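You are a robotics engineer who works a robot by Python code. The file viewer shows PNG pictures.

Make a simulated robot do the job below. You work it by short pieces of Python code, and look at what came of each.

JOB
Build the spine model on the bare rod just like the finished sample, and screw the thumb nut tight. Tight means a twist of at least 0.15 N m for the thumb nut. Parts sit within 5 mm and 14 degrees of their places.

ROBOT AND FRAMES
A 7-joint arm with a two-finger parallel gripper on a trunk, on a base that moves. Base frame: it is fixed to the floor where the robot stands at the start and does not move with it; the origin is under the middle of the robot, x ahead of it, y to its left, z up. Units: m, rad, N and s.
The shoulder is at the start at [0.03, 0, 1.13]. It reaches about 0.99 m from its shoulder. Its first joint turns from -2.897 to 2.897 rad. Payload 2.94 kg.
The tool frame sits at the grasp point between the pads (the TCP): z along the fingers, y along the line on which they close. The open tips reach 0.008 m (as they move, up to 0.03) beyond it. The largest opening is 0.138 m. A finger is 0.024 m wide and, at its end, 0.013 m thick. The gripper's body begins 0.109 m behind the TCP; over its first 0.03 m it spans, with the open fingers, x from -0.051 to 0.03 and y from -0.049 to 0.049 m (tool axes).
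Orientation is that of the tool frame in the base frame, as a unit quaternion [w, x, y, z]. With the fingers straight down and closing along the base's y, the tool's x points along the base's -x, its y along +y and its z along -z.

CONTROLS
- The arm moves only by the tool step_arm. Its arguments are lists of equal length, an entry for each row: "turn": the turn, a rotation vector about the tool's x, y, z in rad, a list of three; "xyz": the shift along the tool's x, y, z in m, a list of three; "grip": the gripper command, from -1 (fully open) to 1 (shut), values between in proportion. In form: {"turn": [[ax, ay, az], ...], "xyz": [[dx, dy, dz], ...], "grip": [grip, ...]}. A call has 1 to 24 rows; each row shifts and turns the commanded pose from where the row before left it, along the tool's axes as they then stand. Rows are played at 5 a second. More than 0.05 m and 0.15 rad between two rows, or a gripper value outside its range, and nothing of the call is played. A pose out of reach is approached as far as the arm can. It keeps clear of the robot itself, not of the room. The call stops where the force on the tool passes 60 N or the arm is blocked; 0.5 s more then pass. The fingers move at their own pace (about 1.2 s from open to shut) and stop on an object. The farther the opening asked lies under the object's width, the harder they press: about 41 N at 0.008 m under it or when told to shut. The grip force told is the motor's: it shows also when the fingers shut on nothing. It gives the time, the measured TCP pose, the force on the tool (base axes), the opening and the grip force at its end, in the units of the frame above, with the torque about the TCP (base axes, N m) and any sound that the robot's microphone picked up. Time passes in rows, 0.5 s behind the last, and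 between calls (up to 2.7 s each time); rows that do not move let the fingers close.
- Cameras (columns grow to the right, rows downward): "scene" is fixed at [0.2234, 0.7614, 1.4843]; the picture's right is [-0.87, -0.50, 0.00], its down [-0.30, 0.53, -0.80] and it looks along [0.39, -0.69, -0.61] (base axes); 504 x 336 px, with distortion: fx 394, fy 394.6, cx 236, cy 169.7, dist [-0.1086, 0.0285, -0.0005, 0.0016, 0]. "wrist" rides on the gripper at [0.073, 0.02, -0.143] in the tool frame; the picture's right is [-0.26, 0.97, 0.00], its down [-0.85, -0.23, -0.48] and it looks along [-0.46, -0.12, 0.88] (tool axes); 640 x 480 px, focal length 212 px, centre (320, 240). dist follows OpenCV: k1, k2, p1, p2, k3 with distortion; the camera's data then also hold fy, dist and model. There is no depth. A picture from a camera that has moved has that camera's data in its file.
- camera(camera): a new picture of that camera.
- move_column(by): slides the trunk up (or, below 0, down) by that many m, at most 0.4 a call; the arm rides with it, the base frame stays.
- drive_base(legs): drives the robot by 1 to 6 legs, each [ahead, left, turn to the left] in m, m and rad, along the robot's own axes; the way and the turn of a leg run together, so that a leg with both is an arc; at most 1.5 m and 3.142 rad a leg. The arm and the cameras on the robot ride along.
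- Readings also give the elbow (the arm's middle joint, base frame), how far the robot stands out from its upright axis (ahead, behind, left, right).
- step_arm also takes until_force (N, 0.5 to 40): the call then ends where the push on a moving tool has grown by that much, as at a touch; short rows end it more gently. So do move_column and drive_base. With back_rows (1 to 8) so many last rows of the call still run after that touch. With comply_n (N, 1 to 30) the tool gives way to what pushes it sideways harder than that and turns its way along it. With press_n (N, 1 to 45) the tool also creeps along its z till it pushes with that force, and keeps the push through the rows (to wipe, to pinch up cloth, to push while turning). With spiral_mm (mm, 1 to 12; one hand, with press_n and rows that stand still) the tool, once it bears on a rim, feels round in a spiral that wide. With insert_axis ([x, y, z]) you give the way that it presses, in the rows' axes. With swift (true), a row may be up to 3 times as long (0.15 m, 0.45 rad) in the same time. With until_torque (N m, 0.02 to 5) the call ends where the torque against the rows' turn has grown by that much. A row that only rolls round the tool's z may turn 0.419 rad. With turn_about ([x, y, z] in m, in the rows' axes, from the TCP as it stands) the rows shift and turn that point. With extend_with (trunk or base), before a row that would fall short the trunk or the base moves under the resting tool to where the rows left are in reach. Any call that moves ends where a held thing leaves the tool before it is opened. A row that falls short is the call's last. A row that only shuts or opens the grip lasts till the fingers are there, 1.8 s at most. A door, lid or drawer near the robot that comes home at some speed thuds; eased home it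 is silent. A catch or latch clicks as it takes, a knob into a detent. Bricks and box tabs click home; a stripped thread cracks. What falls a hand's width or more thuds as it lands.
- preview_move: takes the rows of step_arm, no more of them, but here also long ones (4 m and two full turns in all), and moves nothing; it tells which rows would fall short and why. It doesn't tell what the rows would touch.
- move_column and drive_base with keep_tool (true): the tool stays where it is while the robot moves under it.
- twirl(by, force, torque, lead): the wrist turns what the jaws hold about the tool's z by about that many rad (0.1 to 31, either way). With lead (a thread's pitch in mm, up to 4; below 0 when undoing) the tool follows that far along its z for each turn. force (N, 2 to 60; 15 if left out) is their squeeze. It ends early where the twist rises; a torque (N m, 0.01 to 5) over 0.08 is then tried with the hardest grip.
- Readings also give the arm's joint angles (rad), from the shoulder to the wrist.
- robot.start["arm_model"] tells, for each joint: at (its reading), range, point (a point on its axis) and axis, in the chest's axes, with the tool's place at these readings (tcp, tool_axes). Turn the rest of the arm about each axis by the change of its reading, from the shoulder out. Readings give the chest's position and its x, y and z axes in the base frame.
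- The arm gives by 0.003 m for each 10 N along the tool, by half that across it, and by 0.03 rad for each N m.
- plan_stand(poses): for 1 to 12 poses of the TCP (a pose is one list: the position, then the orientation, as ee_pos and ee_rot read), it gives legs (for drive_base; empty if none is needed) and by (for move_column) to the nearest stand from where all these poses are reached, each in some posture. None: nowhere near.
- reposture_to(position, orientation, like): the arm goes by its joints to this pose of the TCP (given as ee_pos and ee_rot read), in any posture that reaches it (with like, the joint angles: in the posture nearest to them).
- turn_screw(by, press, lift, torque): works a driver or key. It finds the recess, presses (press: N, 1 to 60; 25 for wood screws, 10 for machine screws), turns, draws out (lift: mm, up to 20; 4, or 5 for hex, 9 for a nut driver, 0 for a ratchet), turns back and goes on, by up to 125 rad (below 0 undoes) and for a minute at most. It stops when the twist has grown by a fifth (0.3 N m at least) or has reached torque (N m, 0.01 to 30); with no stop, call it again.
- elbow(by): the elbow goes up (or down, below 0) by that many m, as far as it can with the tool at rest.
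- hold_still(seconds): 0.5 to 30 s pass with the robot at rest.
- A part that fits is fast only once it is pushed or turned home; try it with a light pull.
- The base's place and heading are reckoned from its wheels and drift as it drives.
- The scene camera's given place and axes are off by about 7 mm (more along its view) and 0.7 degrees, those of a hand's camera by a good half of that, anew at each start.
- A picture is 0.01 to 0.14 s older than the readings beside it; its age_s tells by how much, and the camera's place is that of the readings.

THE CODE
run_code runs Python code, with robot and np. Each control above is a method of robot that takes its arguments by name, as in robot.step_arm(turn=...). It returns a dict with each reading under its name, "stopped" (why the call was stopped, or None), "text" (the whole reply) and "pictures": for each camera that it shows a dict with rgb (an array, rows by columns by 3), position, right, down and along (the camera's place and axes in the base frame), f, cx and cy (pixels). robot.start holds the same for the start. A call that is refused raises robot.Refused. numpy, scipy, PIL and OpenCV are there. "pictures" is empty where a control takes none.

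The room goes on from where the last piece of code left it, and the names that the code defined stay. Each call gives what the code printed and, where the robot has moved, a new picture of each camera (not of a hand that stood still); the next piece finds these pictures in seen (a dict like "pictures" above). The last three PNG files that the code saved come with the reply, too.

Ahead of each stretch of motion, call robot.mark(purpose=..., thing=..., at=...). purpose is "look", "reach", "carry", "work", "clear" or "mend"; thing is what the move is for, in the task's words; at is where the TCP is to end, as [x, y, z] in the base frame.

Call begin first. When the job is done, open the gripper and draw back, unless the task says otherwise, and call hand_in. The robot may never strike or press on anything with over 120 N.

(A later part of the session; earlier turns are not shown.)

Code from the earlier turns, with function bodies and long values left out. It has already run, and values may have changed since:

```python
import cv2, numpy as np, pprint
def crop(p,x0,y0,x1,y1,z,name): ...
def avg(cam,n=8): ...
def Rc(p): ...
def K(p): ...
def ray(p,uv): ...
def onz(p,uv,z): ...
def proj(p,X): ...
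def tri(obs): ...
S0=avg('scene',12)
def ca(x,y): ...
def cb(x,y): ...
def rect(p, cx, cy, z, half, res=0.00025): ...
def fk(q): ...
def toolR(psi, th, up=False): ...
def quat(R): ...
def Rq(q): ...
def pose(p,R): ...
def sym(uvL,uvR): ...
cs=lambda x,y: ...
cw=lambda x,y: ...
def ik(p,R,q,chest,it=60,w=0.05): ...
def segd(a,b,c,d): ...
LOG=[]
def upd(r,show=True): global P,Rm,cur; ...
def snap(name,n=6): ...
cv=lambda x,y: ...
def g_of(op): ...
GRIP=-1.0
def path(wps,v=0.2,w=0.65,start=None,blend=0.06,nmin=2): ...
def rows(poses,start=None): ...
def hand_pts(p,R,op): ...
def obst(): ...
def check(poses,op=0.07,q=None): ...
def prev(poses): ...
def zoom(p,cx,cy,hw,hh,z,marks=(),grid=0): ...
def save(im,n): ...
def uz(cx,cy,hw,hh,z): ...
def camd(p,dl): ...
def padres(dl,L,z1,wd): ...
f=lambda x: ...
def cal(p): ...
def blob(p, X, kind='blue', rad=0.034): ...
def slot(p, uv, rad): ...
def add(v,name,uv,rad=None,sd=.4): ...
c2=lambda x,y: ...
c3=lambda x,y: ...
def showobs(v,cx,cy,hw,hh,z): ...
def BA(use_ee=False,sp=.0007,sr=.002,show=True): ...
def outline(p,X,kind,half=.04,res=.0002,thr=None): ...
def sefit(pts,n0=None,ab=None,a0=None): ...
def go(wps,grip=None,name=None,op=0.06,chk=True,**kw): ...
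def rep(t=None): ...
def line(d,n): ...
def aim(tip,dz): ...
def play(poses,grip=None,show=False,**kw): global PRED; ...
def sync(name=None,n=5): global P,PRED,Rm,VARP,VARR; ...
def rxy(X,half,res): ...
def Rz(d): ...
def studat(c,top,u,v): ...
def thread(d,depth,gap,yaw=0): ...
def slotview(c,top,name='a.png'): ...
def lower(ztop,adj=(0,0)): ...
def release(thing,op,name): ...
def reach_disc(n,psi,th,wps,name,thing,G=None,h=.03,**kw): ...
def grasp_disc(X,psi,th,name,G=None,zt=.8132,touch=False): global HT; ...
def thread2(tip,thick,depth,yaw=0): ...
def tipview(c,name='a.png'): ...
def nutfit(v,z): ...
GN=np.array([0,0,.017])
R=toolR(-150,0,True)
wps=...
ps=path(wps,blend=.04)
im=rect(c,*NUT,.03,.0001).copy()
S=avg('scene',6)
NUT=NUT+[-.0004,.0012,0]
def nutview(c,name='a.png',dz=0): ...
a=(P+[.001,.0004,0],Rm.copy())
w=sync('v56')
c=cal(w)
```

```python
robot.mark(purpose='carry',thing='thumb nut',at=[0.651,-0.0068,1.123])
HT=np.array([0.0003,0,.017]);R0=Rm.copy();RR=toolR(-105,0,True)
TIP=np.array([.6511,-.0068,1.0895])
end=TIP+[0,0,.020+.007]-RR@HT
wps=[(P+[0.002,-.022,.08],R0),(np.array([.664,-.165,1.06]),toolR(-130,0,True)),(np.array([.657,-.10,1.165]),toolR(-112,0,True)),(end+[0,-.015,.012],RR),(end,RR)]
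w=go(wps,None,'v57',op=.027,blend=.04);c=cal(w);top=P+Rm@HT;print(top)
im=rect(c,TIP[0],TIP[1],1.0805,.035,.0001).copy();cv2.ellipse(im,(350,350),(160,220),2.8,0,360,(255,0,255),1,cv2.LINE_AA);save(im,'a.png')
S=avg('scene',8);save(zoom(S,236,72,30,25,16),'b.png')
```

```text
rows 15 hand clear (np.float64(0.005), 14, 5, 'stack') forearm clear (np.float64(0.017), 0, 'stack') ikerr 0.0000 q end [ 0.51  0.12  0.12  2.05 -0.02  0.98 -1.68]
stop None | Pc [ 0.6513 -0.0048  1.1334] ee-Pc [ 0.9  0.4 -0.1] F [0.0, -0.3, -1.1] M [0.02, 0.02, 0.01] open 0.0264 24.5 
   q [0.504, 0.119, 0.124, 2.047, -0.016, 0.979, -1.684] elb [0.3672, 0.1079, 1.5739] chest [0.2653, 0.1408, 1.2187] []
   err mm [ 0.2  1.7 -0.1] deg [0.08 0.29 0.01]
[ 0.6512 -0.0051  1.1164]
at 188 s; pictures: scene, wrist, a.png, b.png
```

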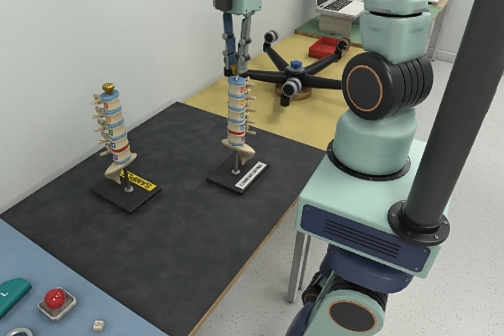

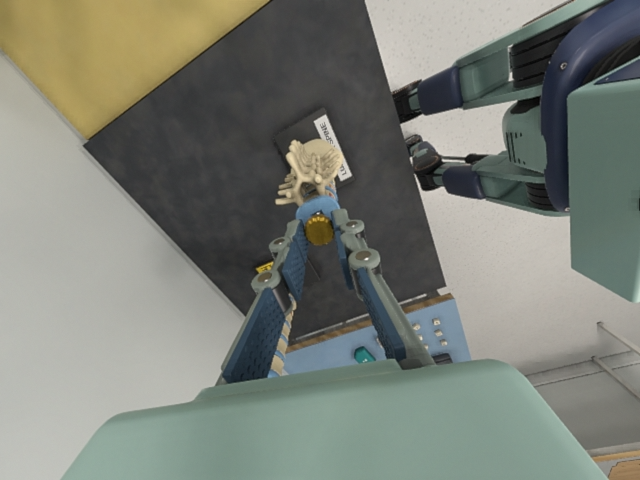

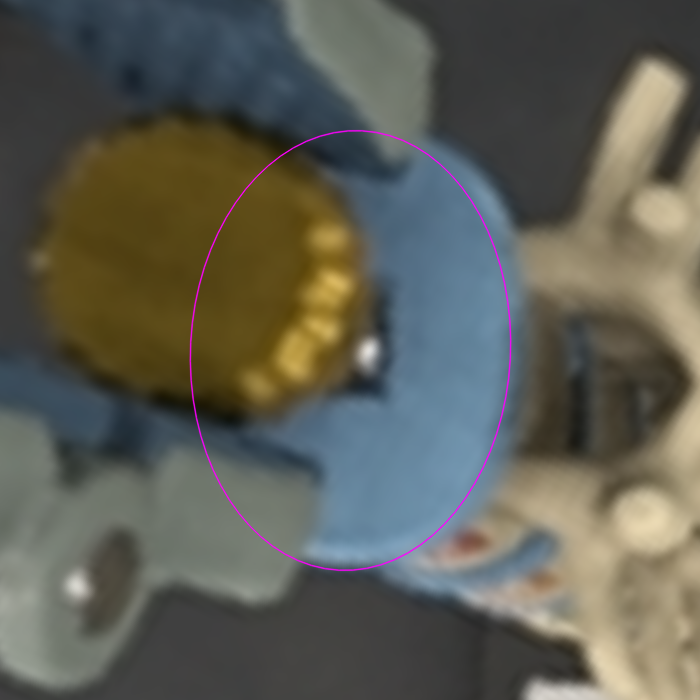

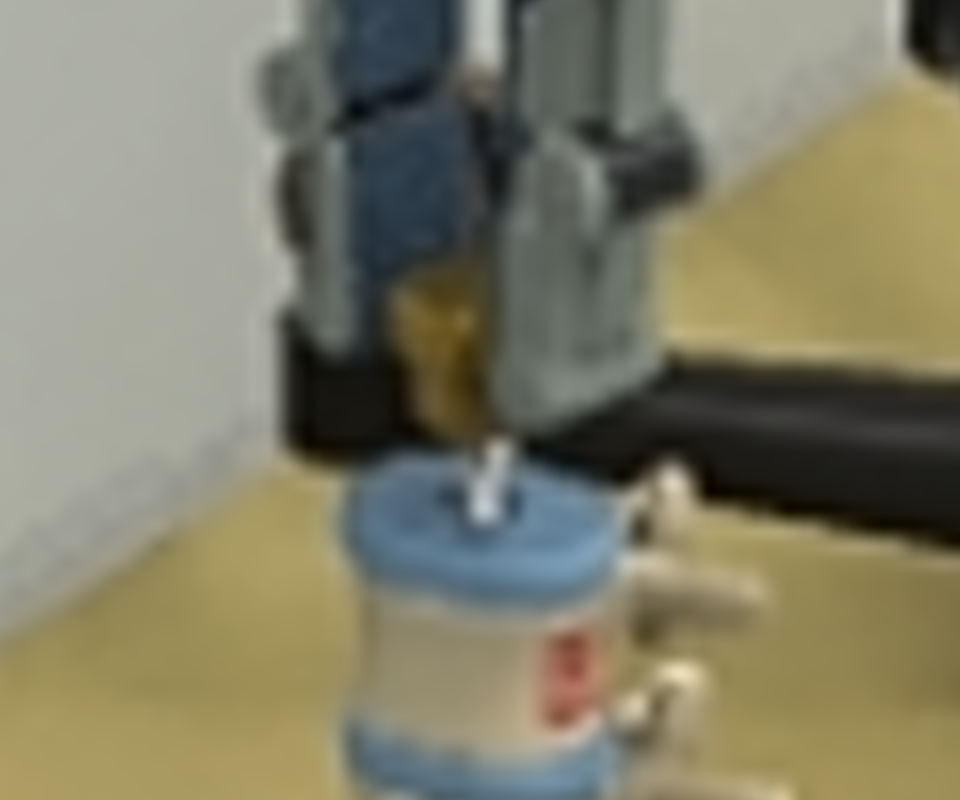

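```python
RR=toolR(-105,0,True);a=TIP+[.0005,-.0002,.020+.003]-RR@HT
ps=[(a,RR)]+[(a+[0,0,-.0015*(i+1)],RR) for i in range(9)]
r=play(ps,until_force=3);w=sync('v58');rep();top=P+Rm@HT;print('nut bottom',top[2]-.02,top)
S=avg('scene',8);save(zoom(S,236,72,30,25,16),'b.png')
c=cal(w);im=rect(c,TIP[0],TIP[1],1.0805,.035,.0001).copy();cv2.ellipse(im,(350,350),(160,220),2.8,0,360,(255,0,255),1,cv2.LINE_AA);save(im,'a.png')
```

```text
stop stopped in row 5: the force on the tool changed by as much as was asked; the commanded pose now lies on the row's line, as far along as the tool got | Pc [ 0.6522 -0.0073  1.1284] ee-Pc [ 0.2 -0.3  0.1] F [0.4, 0.8, -0.5] M [0.02, -0.01, 0.0] open 0.0264 23.8 
   q [0.504, 0.126, 0.122, 2.058, -0.023, 0.956, -1.681] elb [0.3651, 0.1075, 1.5715] chest [0.2652, 0.1408, 1.2187] []
nut bottom 1.0913643640608943 [ 0.6521 -0.0076  1.1114]
at 189 s; pictures: scene, wrist, b.png, a.png
```

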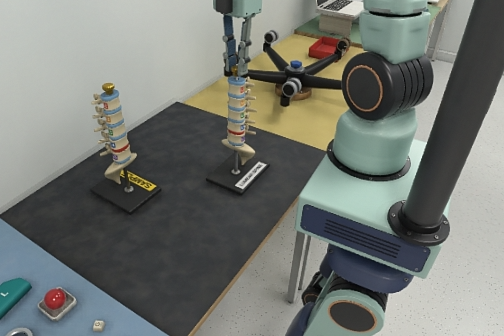

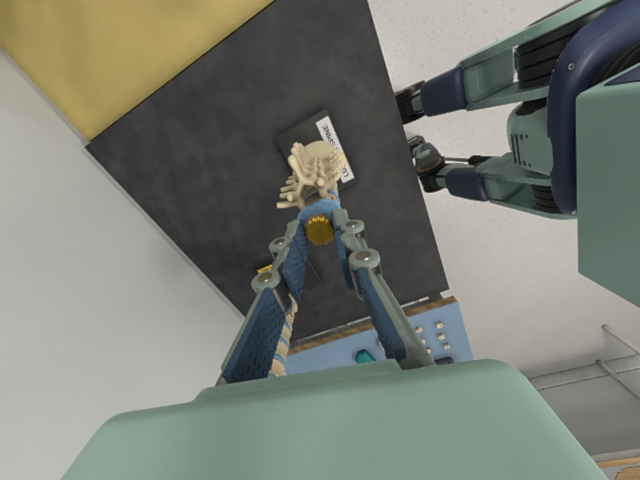

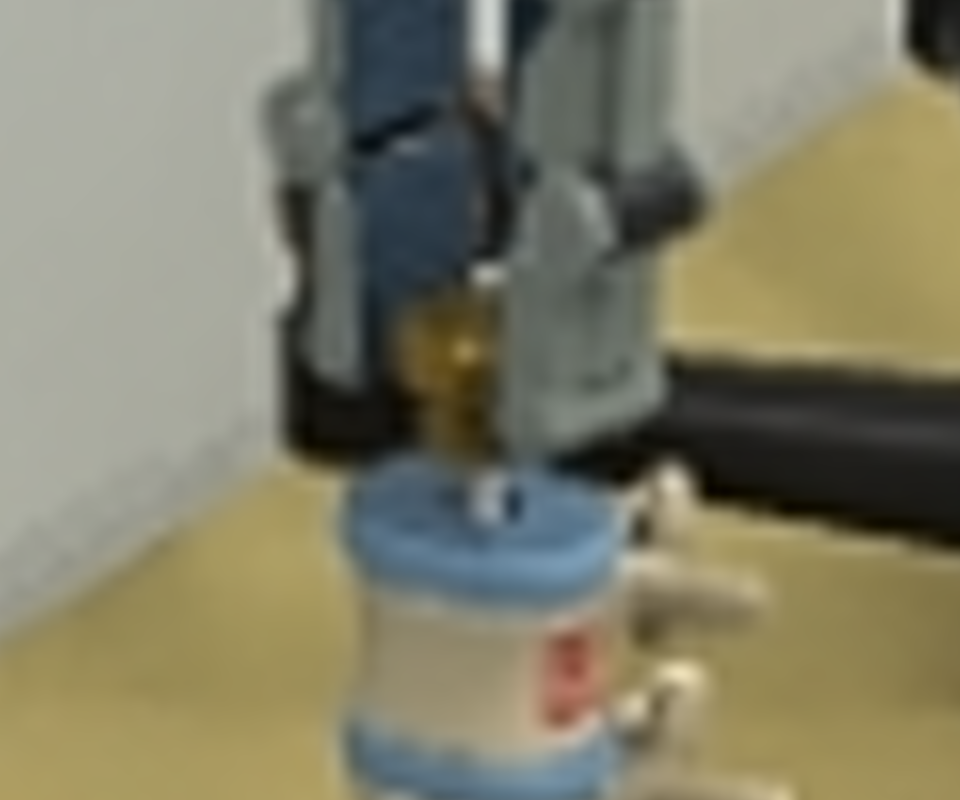

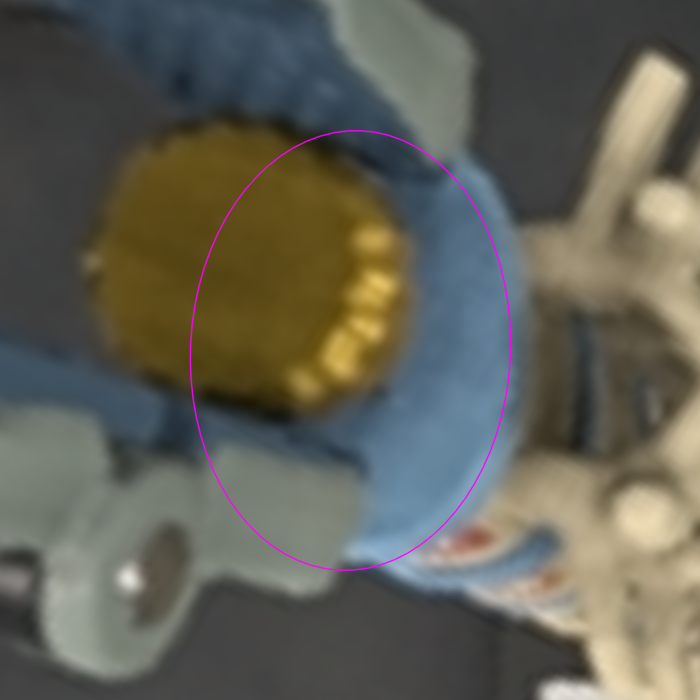

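```python
robot.mark(purpose='work',thing='thumb nut',at=[0.652,-0.007,1.118])
d=Rm.T@np.array([-.0002,.0006,0])
T=[[0,0,0],[0,0,0]]+[[0,0,.2]]+[[0,0,.4]]*10+[[0,0,.15]];X=[[float(v) for v in d]]+[[0,0,0]]*(len(T)-1)
r=robot.step_arm(turn=T,xyz=X,grip=[float(GRIP)]*len(T),press_n=4,until_torque=0.2);upd(r,False);PRED=None;print(r['text'])
w=sync('v59');rep();top=P+Rm@HT;print('nut bottom',top[2]-.0196,top)
S=avg('scene',8);save(zoom(S,236,72,30,25,16),'b.png');nutview(cal(w))
```

```text
time_s: 192.6
ee_pos: [0.6513, -0.0072, 1.1209]
ee_rot: [0.0, 0.999, 0.049, 0.0]
contact_force: [-1.8, 2.5, 2.8]
moment: [0.01, -0.01, 0.0]
opening: 0.0264
grip_force: 24.1
joint angles: [0.136, 0.141, -0.276, 2.063, 0.049, 0.942, 2.604]
elbow: [0.3746, 0.122, 1.5696]
joints allow a turn about the tool's z of: [0.349, -5.76]
trunk travel left (down, up): [-0.44, 0.014]
robot x, y, heading: [0.2659, 0.1396, -0.001]
stands out: [0.485, 0.283, 0.283, 0.283]
chest position: [0.2649, 0.1412, 1.2187]
chest axes: [[1.0, -0.0016, 0.0003], [0.0016, 1.0, -0.0004], [-0.0003, 0.0004, 1.0]]
stops so far: 1
stop None | Pc [ 0.6509 -0.0071  1.1213] ee-Pc [ 0.4 -0.1 -0.4] F [-1.8, 2.5, 2.8] M [0.01, -0.01, 0.0] open 0.0264 24.1 
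   q [0.136, 0.141, -0.276, 2.063, 0.049, 0.942, 2.604] elb [0.3746, 0.122, 1.5696] chest [0.2649, 0.1412, 1.2187] []
nut bottom 1.0847054703203007 [ 0.6512 -0.0071  1.1043]
[ 0.6509 -0.0071  1.1043]
at 193 s; pictures: scene, wrist, b.png, a.png
```

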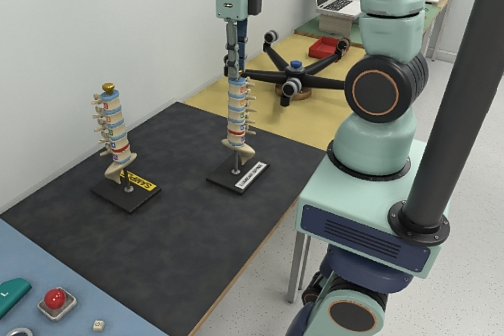

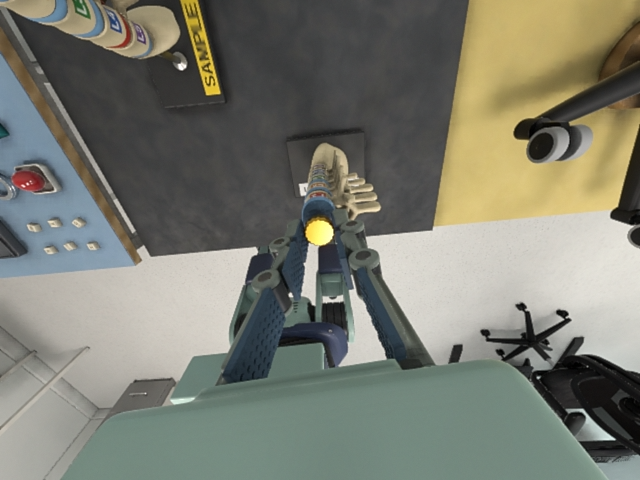

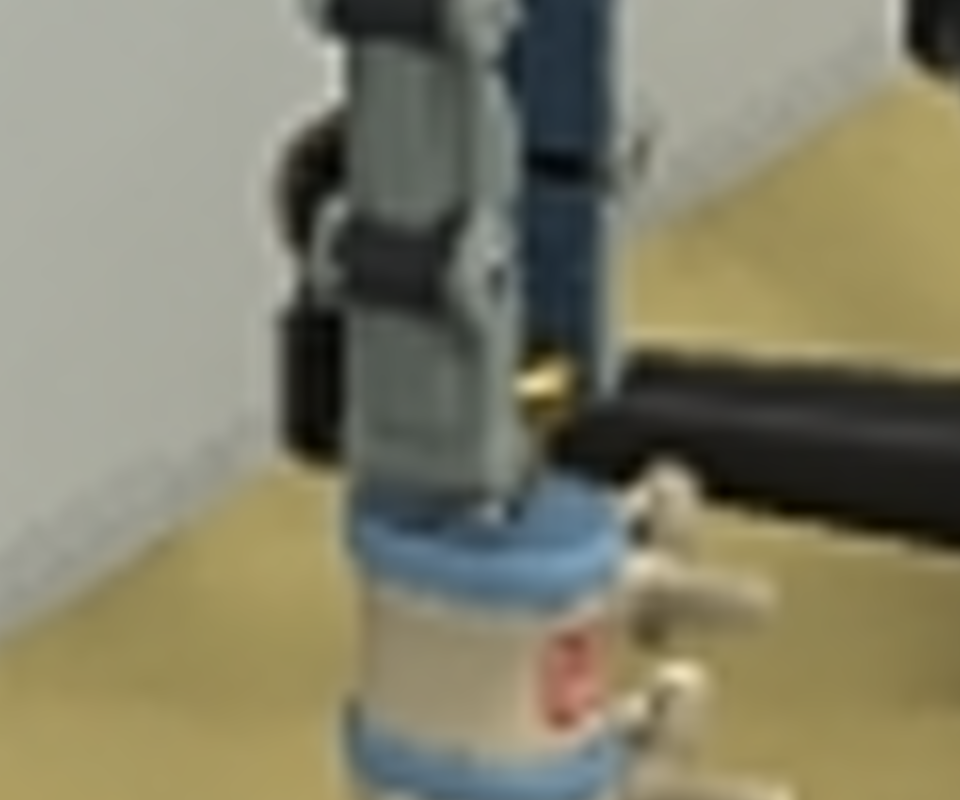

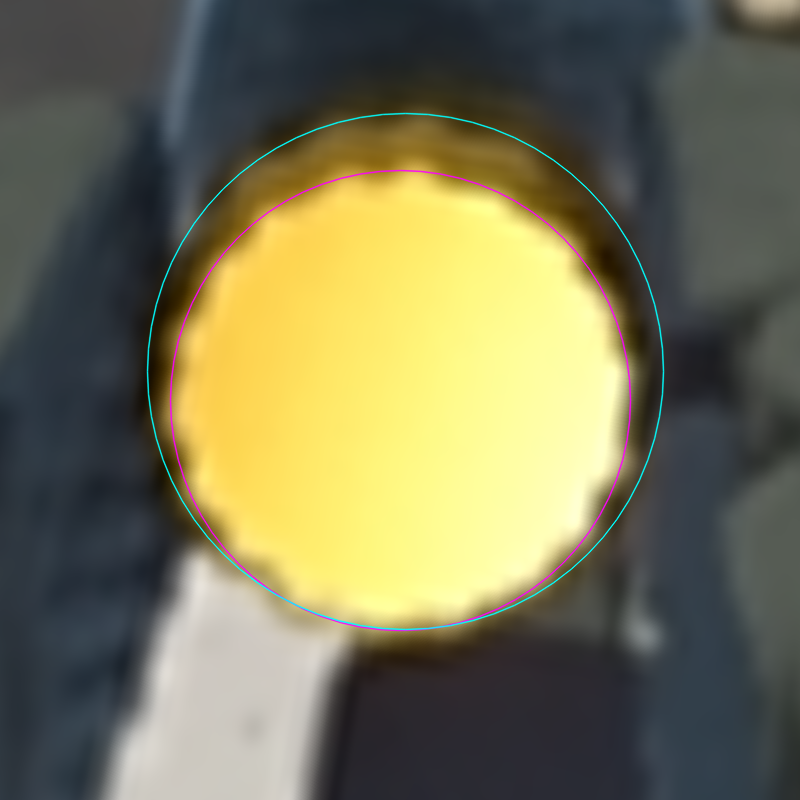

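```python
r=robot.twirl(by=31,force=15,torque=0.22,lead=0.8);upd(r,False);PRED=None;print(r['text']);GRIP=g_of(r['opening'])
w=sync('v60');rep();print('hand axis',P+Rm@GN)
S=avg('scene',8);save(zoom(S,236,72,30,25,16),'b.png');nutview(cal(w))
```

```text
time_s: 256.7
ee_pos: [0.6516, -0.0067, 1.1189]
ee_rot: [0.001, 0.999, 0.04, 0.0]
contact_force: [-0.6, 0.2, -0.3]
mean force: [0.18, -0.24, 0.0]
moment: [0.0, 0.01, 0.0]
opening: 0.0387
grip_force: 0.1
joint angles: [0.009, 0.154, -0.415, 2.066, 0.077, 0.934, 2.595]
elbow: [0.3793, 0.1272, 1.571]
trunk travel left (down, up): [-0.44, 0.014]
robot x, y, heading: [0.2659, 0.1396, -0.001]
stands out: [0.485, 0.283, 0.283, 0.283]
chest position: [0.2652, 0.1408, 1.2187]
chest axes: [[1.0, -0.0017, 0.0], [0.0017, 1.0, 0.0], [0.0, 0.0, 1.0]]
stops so far: 1
fingers rolled: 18.85
strokes: 7
stop None | Pc [ 0.6515 -0.0066  1.1185] ee-Pc [ 0.1 -0.1  0.4] F [-0.6, 0.2, -0.3] M [0.0, 0.01, 0.0] open 0.0387 0.1 
   q [0.009, 0.154, -0.415, 2.066, 0.077, 0.934, 2.595] elb [0.3793, 0.1272, 1.571] chest [0.2652, 0.1408, 1.2187] []
hand axis [ 0.6515 -0.0067  1.1015]
[ 0.6515 -0.0067  1.1015]
at 257 s; pictures: scene, wrist, b.png, a.png
```

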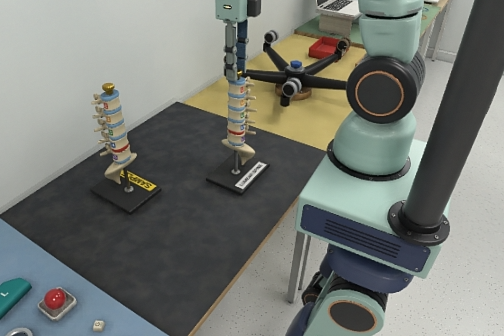

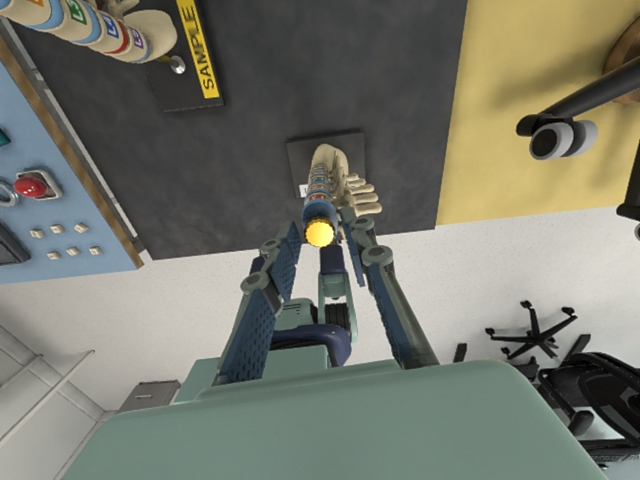

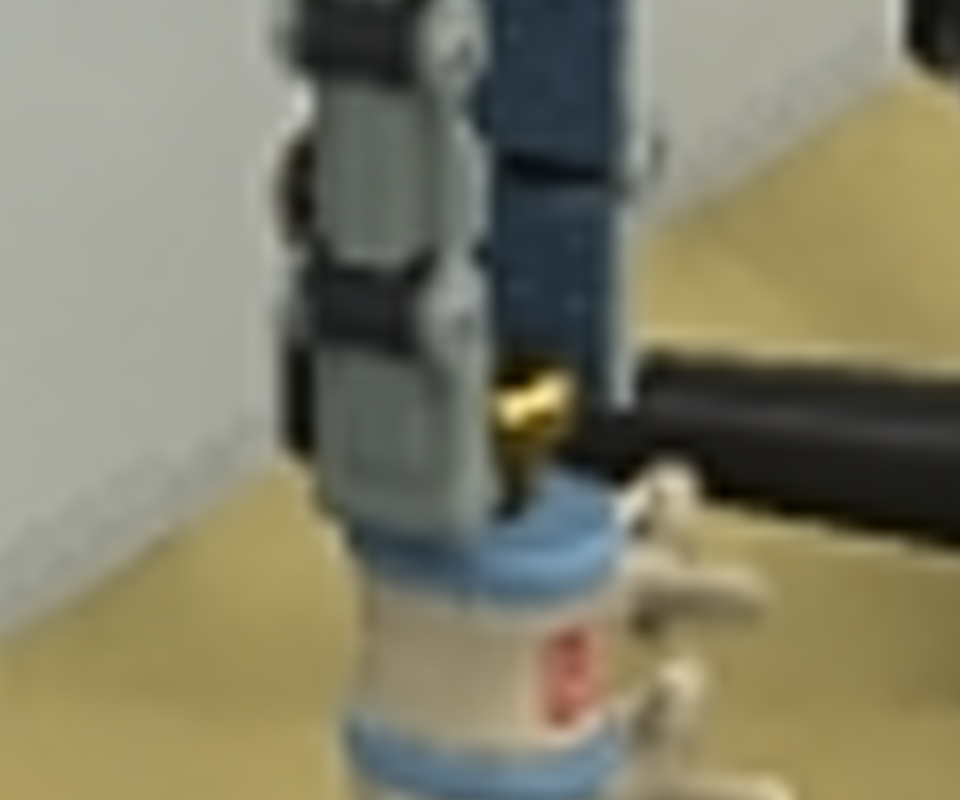

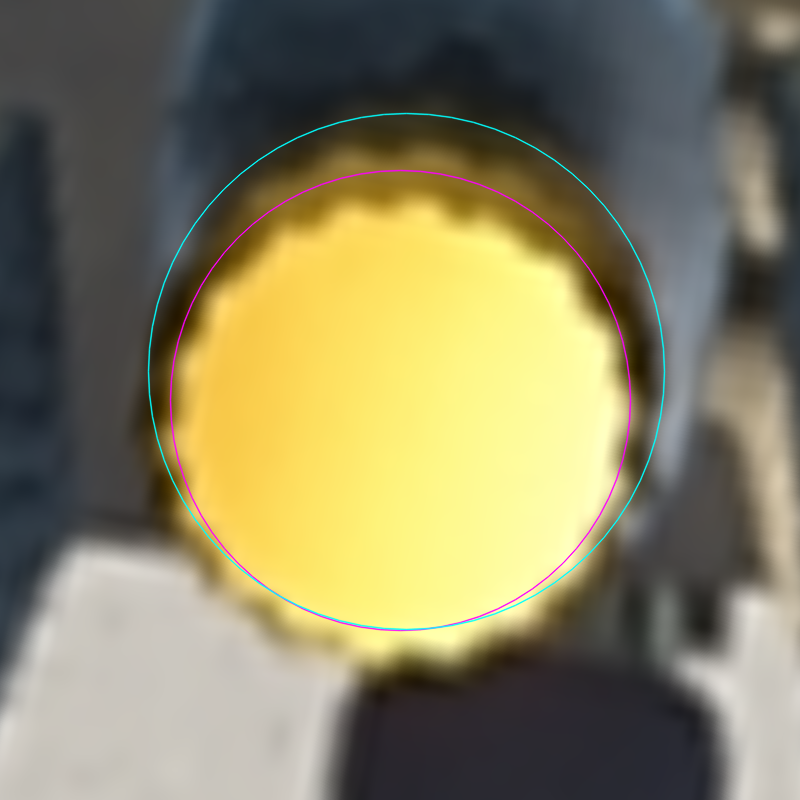

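```python
r=play(line([-.001,0,0],1));sync()
r=robot.twirl(by=31,force=15,torque=0.22,lead=0.8);upd(r,False);PRED=None;print(r['text']);GRIP=g_of(r['opening'])
w=sync('v61');rep();print('hand axis',P+Rm@GN)
S=avg('scene',8);save(zoom(S,236,72,30,25,16),'b.png');nutview(cal(w))
```

```text
time_s: 287.4
ee_pos: [0.6507, -0.0064, 1.1172]
ee_rot: [0.005, 0.052, 0.999, -0.003]
contact_force: [-0.4, -0.6, 0.1]
mean force: [0.11, -0.15, 0.26]
moment: [-0.02, -0.01, 0.01]
opening: 0.0396
grip_force: 0.0
joint angles: [0.25, 0.136, -0.152, 2.077, 0.024, 0.922, -0.312]
elbow: [0.3739, 0.1177, 1.5686]
trunk travel left (down, up): [-0.44, 0.014]
robot x, y, heading: [0.2659, 0.1396, -0.001]
stands out: [0.438, 0.283, 0.283, 0.283]
chest position: [0.2652, 0.1408, 1.2187]
chest axes: [[1.0, -0.0017, 0.0], [0.0017, 1.0, 0.0], [0.0, 0.0, 1.0]]
stops so far: 1
fingers rolled: 3.194
strokes: 4
stopped: the twist at the wrist rose to the torque asked for
stop the twist at the wrist rose to the torque asked for | Pc [ 0.6512 -0.0062  1.1167] ee-Pc [-0.5 -0.2  0.5] F [-0.4, -0.6, 0.1] M [-0.02, -0.01, 0.01] open 0.0396 0.0 
   q [0.25, 0.136, -0.152, 2.077, 0.024, 0.922, -0.312] elb [0.3739, 0.1177, 1.5686] chest [0.2652, 0.1408, 1.2187] []
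hand axis [ 0.6514 -0.0062  1.0997]
[ 0.6514 -0.0062  1.0997]
at 287 s; pictures: scene, wrist, b.png, a.png
```

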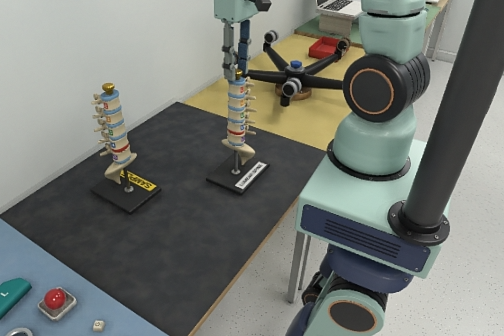

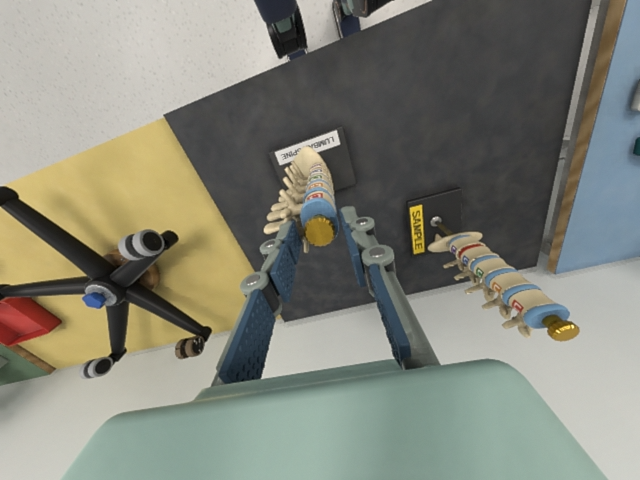

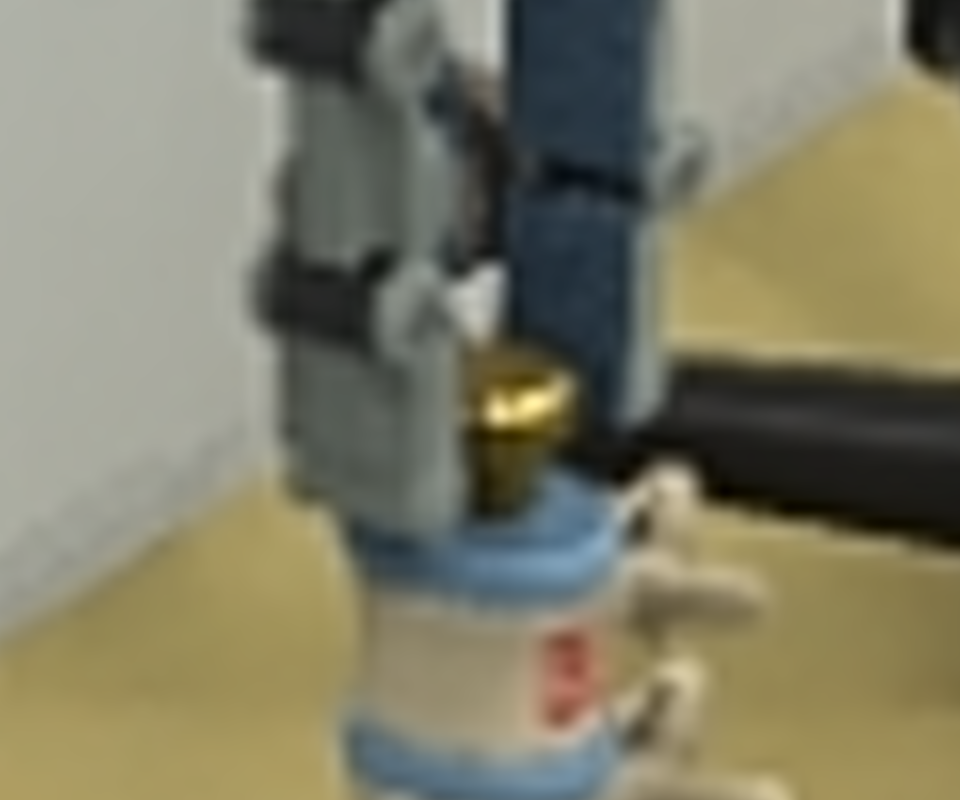

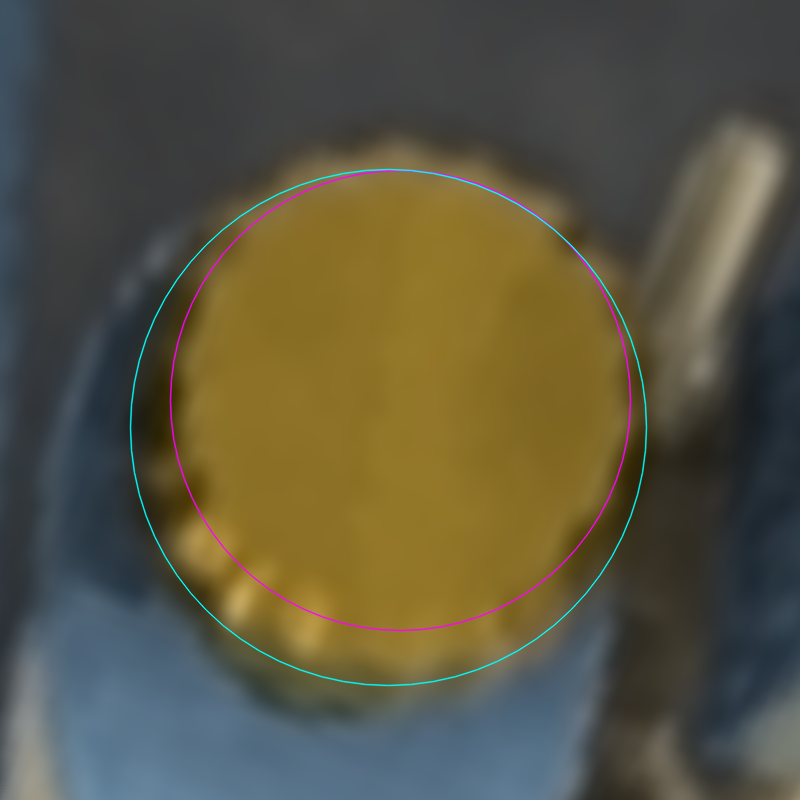

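```python
robot.mark(purpose='clear',thing='thumb nut',at=[0.56,-0.02,1.21])
wps=[(P+[0,0,.06],Rm.copy()),(np.array([.56,-.02,1.21]),Rm.copy())]
ps=path(wps,v=.15,blend=.04);prev(ps)
r=play(ps,[g_of(.06)]*2+[-1.0]*(len(ps)-2));w=sync('v62',10);rep(ps[-1])
S=avg('scene',12)
save(np.hstack([zoom(S,113,140,45,70,6),zoom(S,238,130,45,70,6)]),'a.png')
d=np.abs(cv2.GaussianBlur(S['rgb'].astype(np.float32)/S['rgb'][:60,:150].mean()-S0['rgb'].astype(np.float32)/S0['rgb'][:60,:150].mean(),(3,3),0)).max(2)
save(cv2.resize(np.clip(d*500,0,255).astype(np.uint8),None,fx=2,fy=2),'b.png')
save(zoom(w,450,260,150,120,4),'c.png')
```

```text
every row is in reach
stop None | Pc [ 0.5598 -0.0197  1.2111] ee-Pc [0.1 0.9 0.4] F [-0.1, 0.1, 1.3] M [-0.01, -0.02, 0.0] open 0.1378 0.0 
   q [0.016, -0.213, -0.459, 2.131, -0.099, 1.187, -0.326] elb [0.2527, 0.1274, 1.5774] chest [0.2656, 0.1414, 1.2196] []
   err mm [-0.2  0.3  1.1] deg [-0.01 -0.27 -0.13]
at 290 s; pictures: scene, wrist, a.png, b.png, c.png
```

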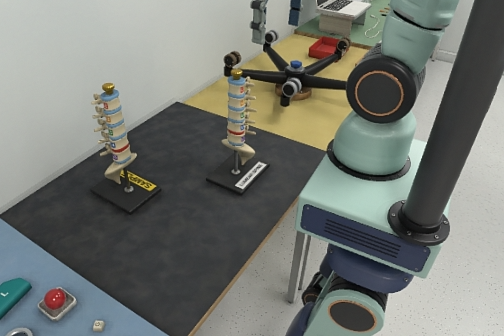

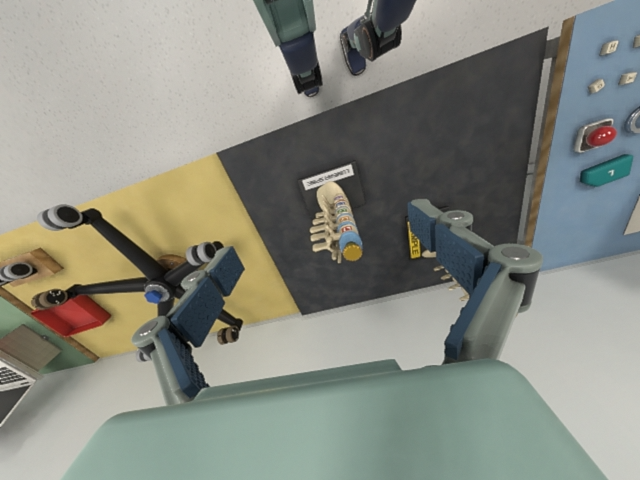

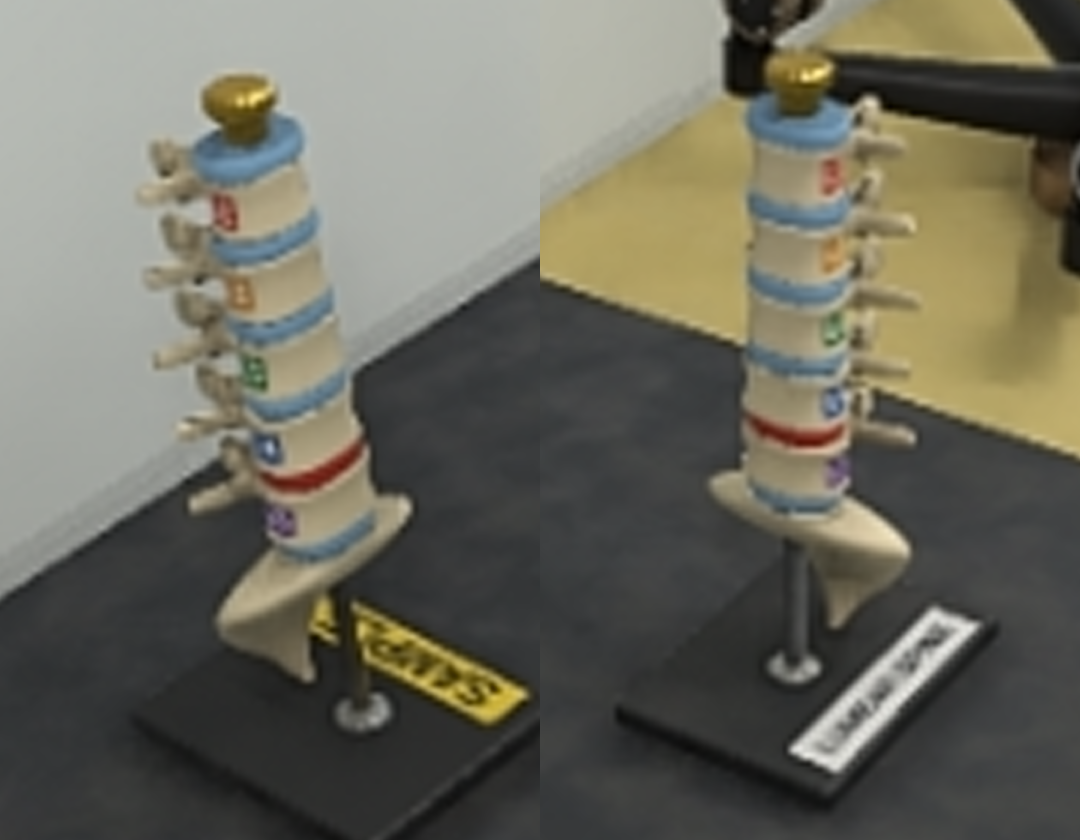

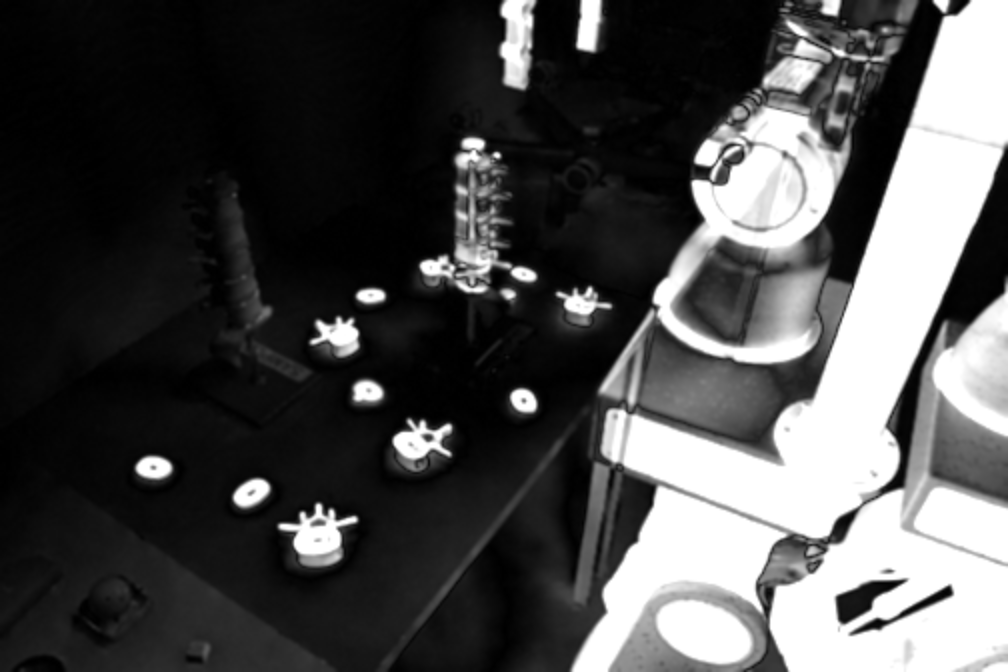

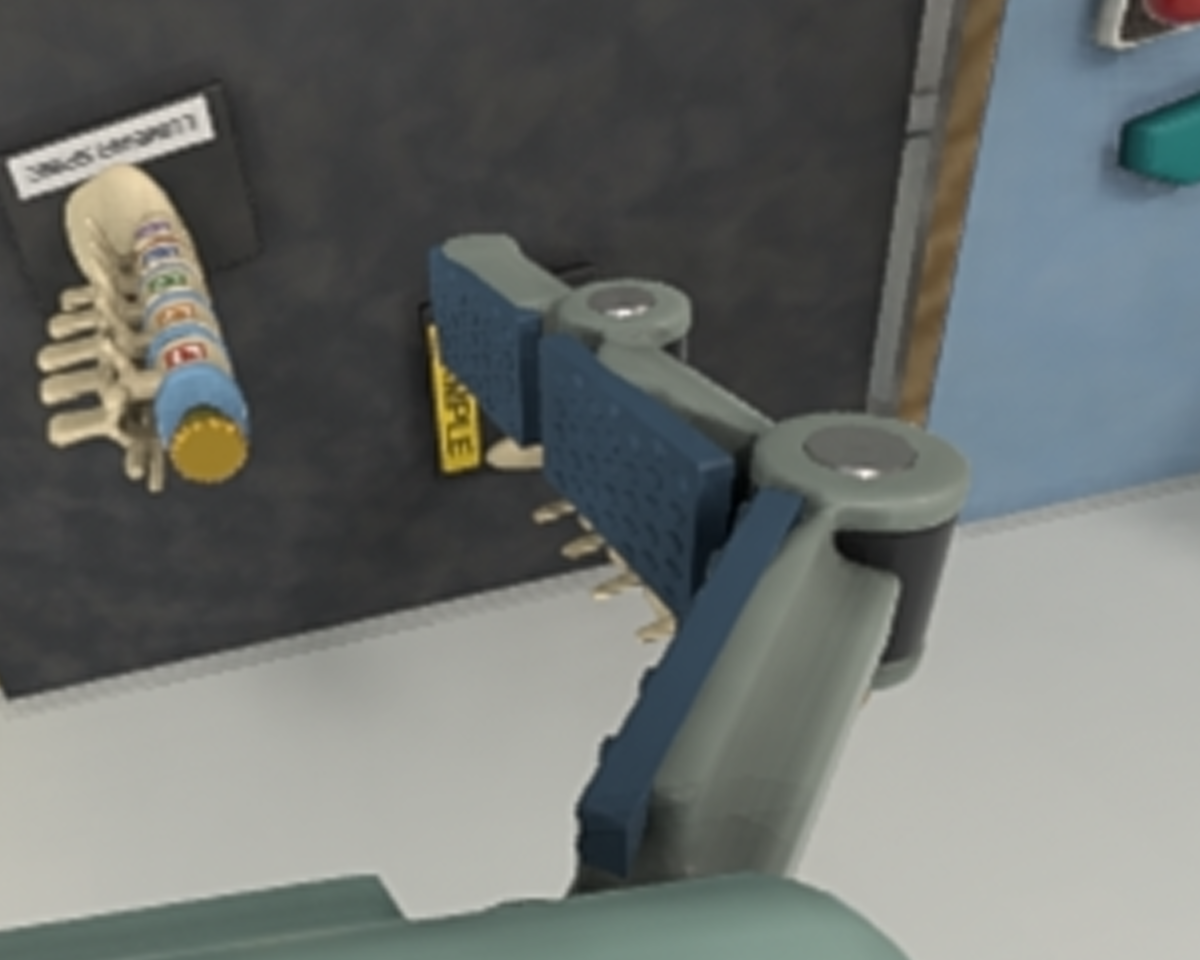

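```python
for nm,f,pts in(('sample',uz(113,140,45,70,6),[(362,712),(238,88),(249,138),(226,213),(241,291),(255,373),(267,448),(282,521)]),('built',uz(238,130,45,70,6),[(254,668),(259,62),(260,112),(291,177),(292,254),(294,328),(294,402),(297,470)])):
    B=onz(S,f(*pts[0]),.80);out=[]
    for p_ in pts[1:3]:
        v=ray(S,f(*p_));t=((B-S['position'])[:2]@v[:2])/(v[:2]@v[:2]);out.append(round(float((S['position']+t*v)[2]-.8)*1e3,1))
    print(nm,B,'nut top, top disc above the foot (mm):',out)
print([l for r in LOG for l in r['text'].split('\n') if any(k in l.lower() for k in('sound','thud','crack','click','heard'))])
print('max force read',max(np.linalg.norm(r['contact_force']) for r in LOG))
```

```text
sample [0.8815 0.2    0.8   ] nut top, top disc above the foot (mm): [305.9, 285.0]
built [ 0.667  -0.0117  0.8   ] nut top, top disc above the foot (mm): [304.9, 283.4]
[]
max force read 4.301162633521313
at 290 s; pictures: none, as the robot has not moved
```

Request:
hand_in()

```text
Handed in.
```

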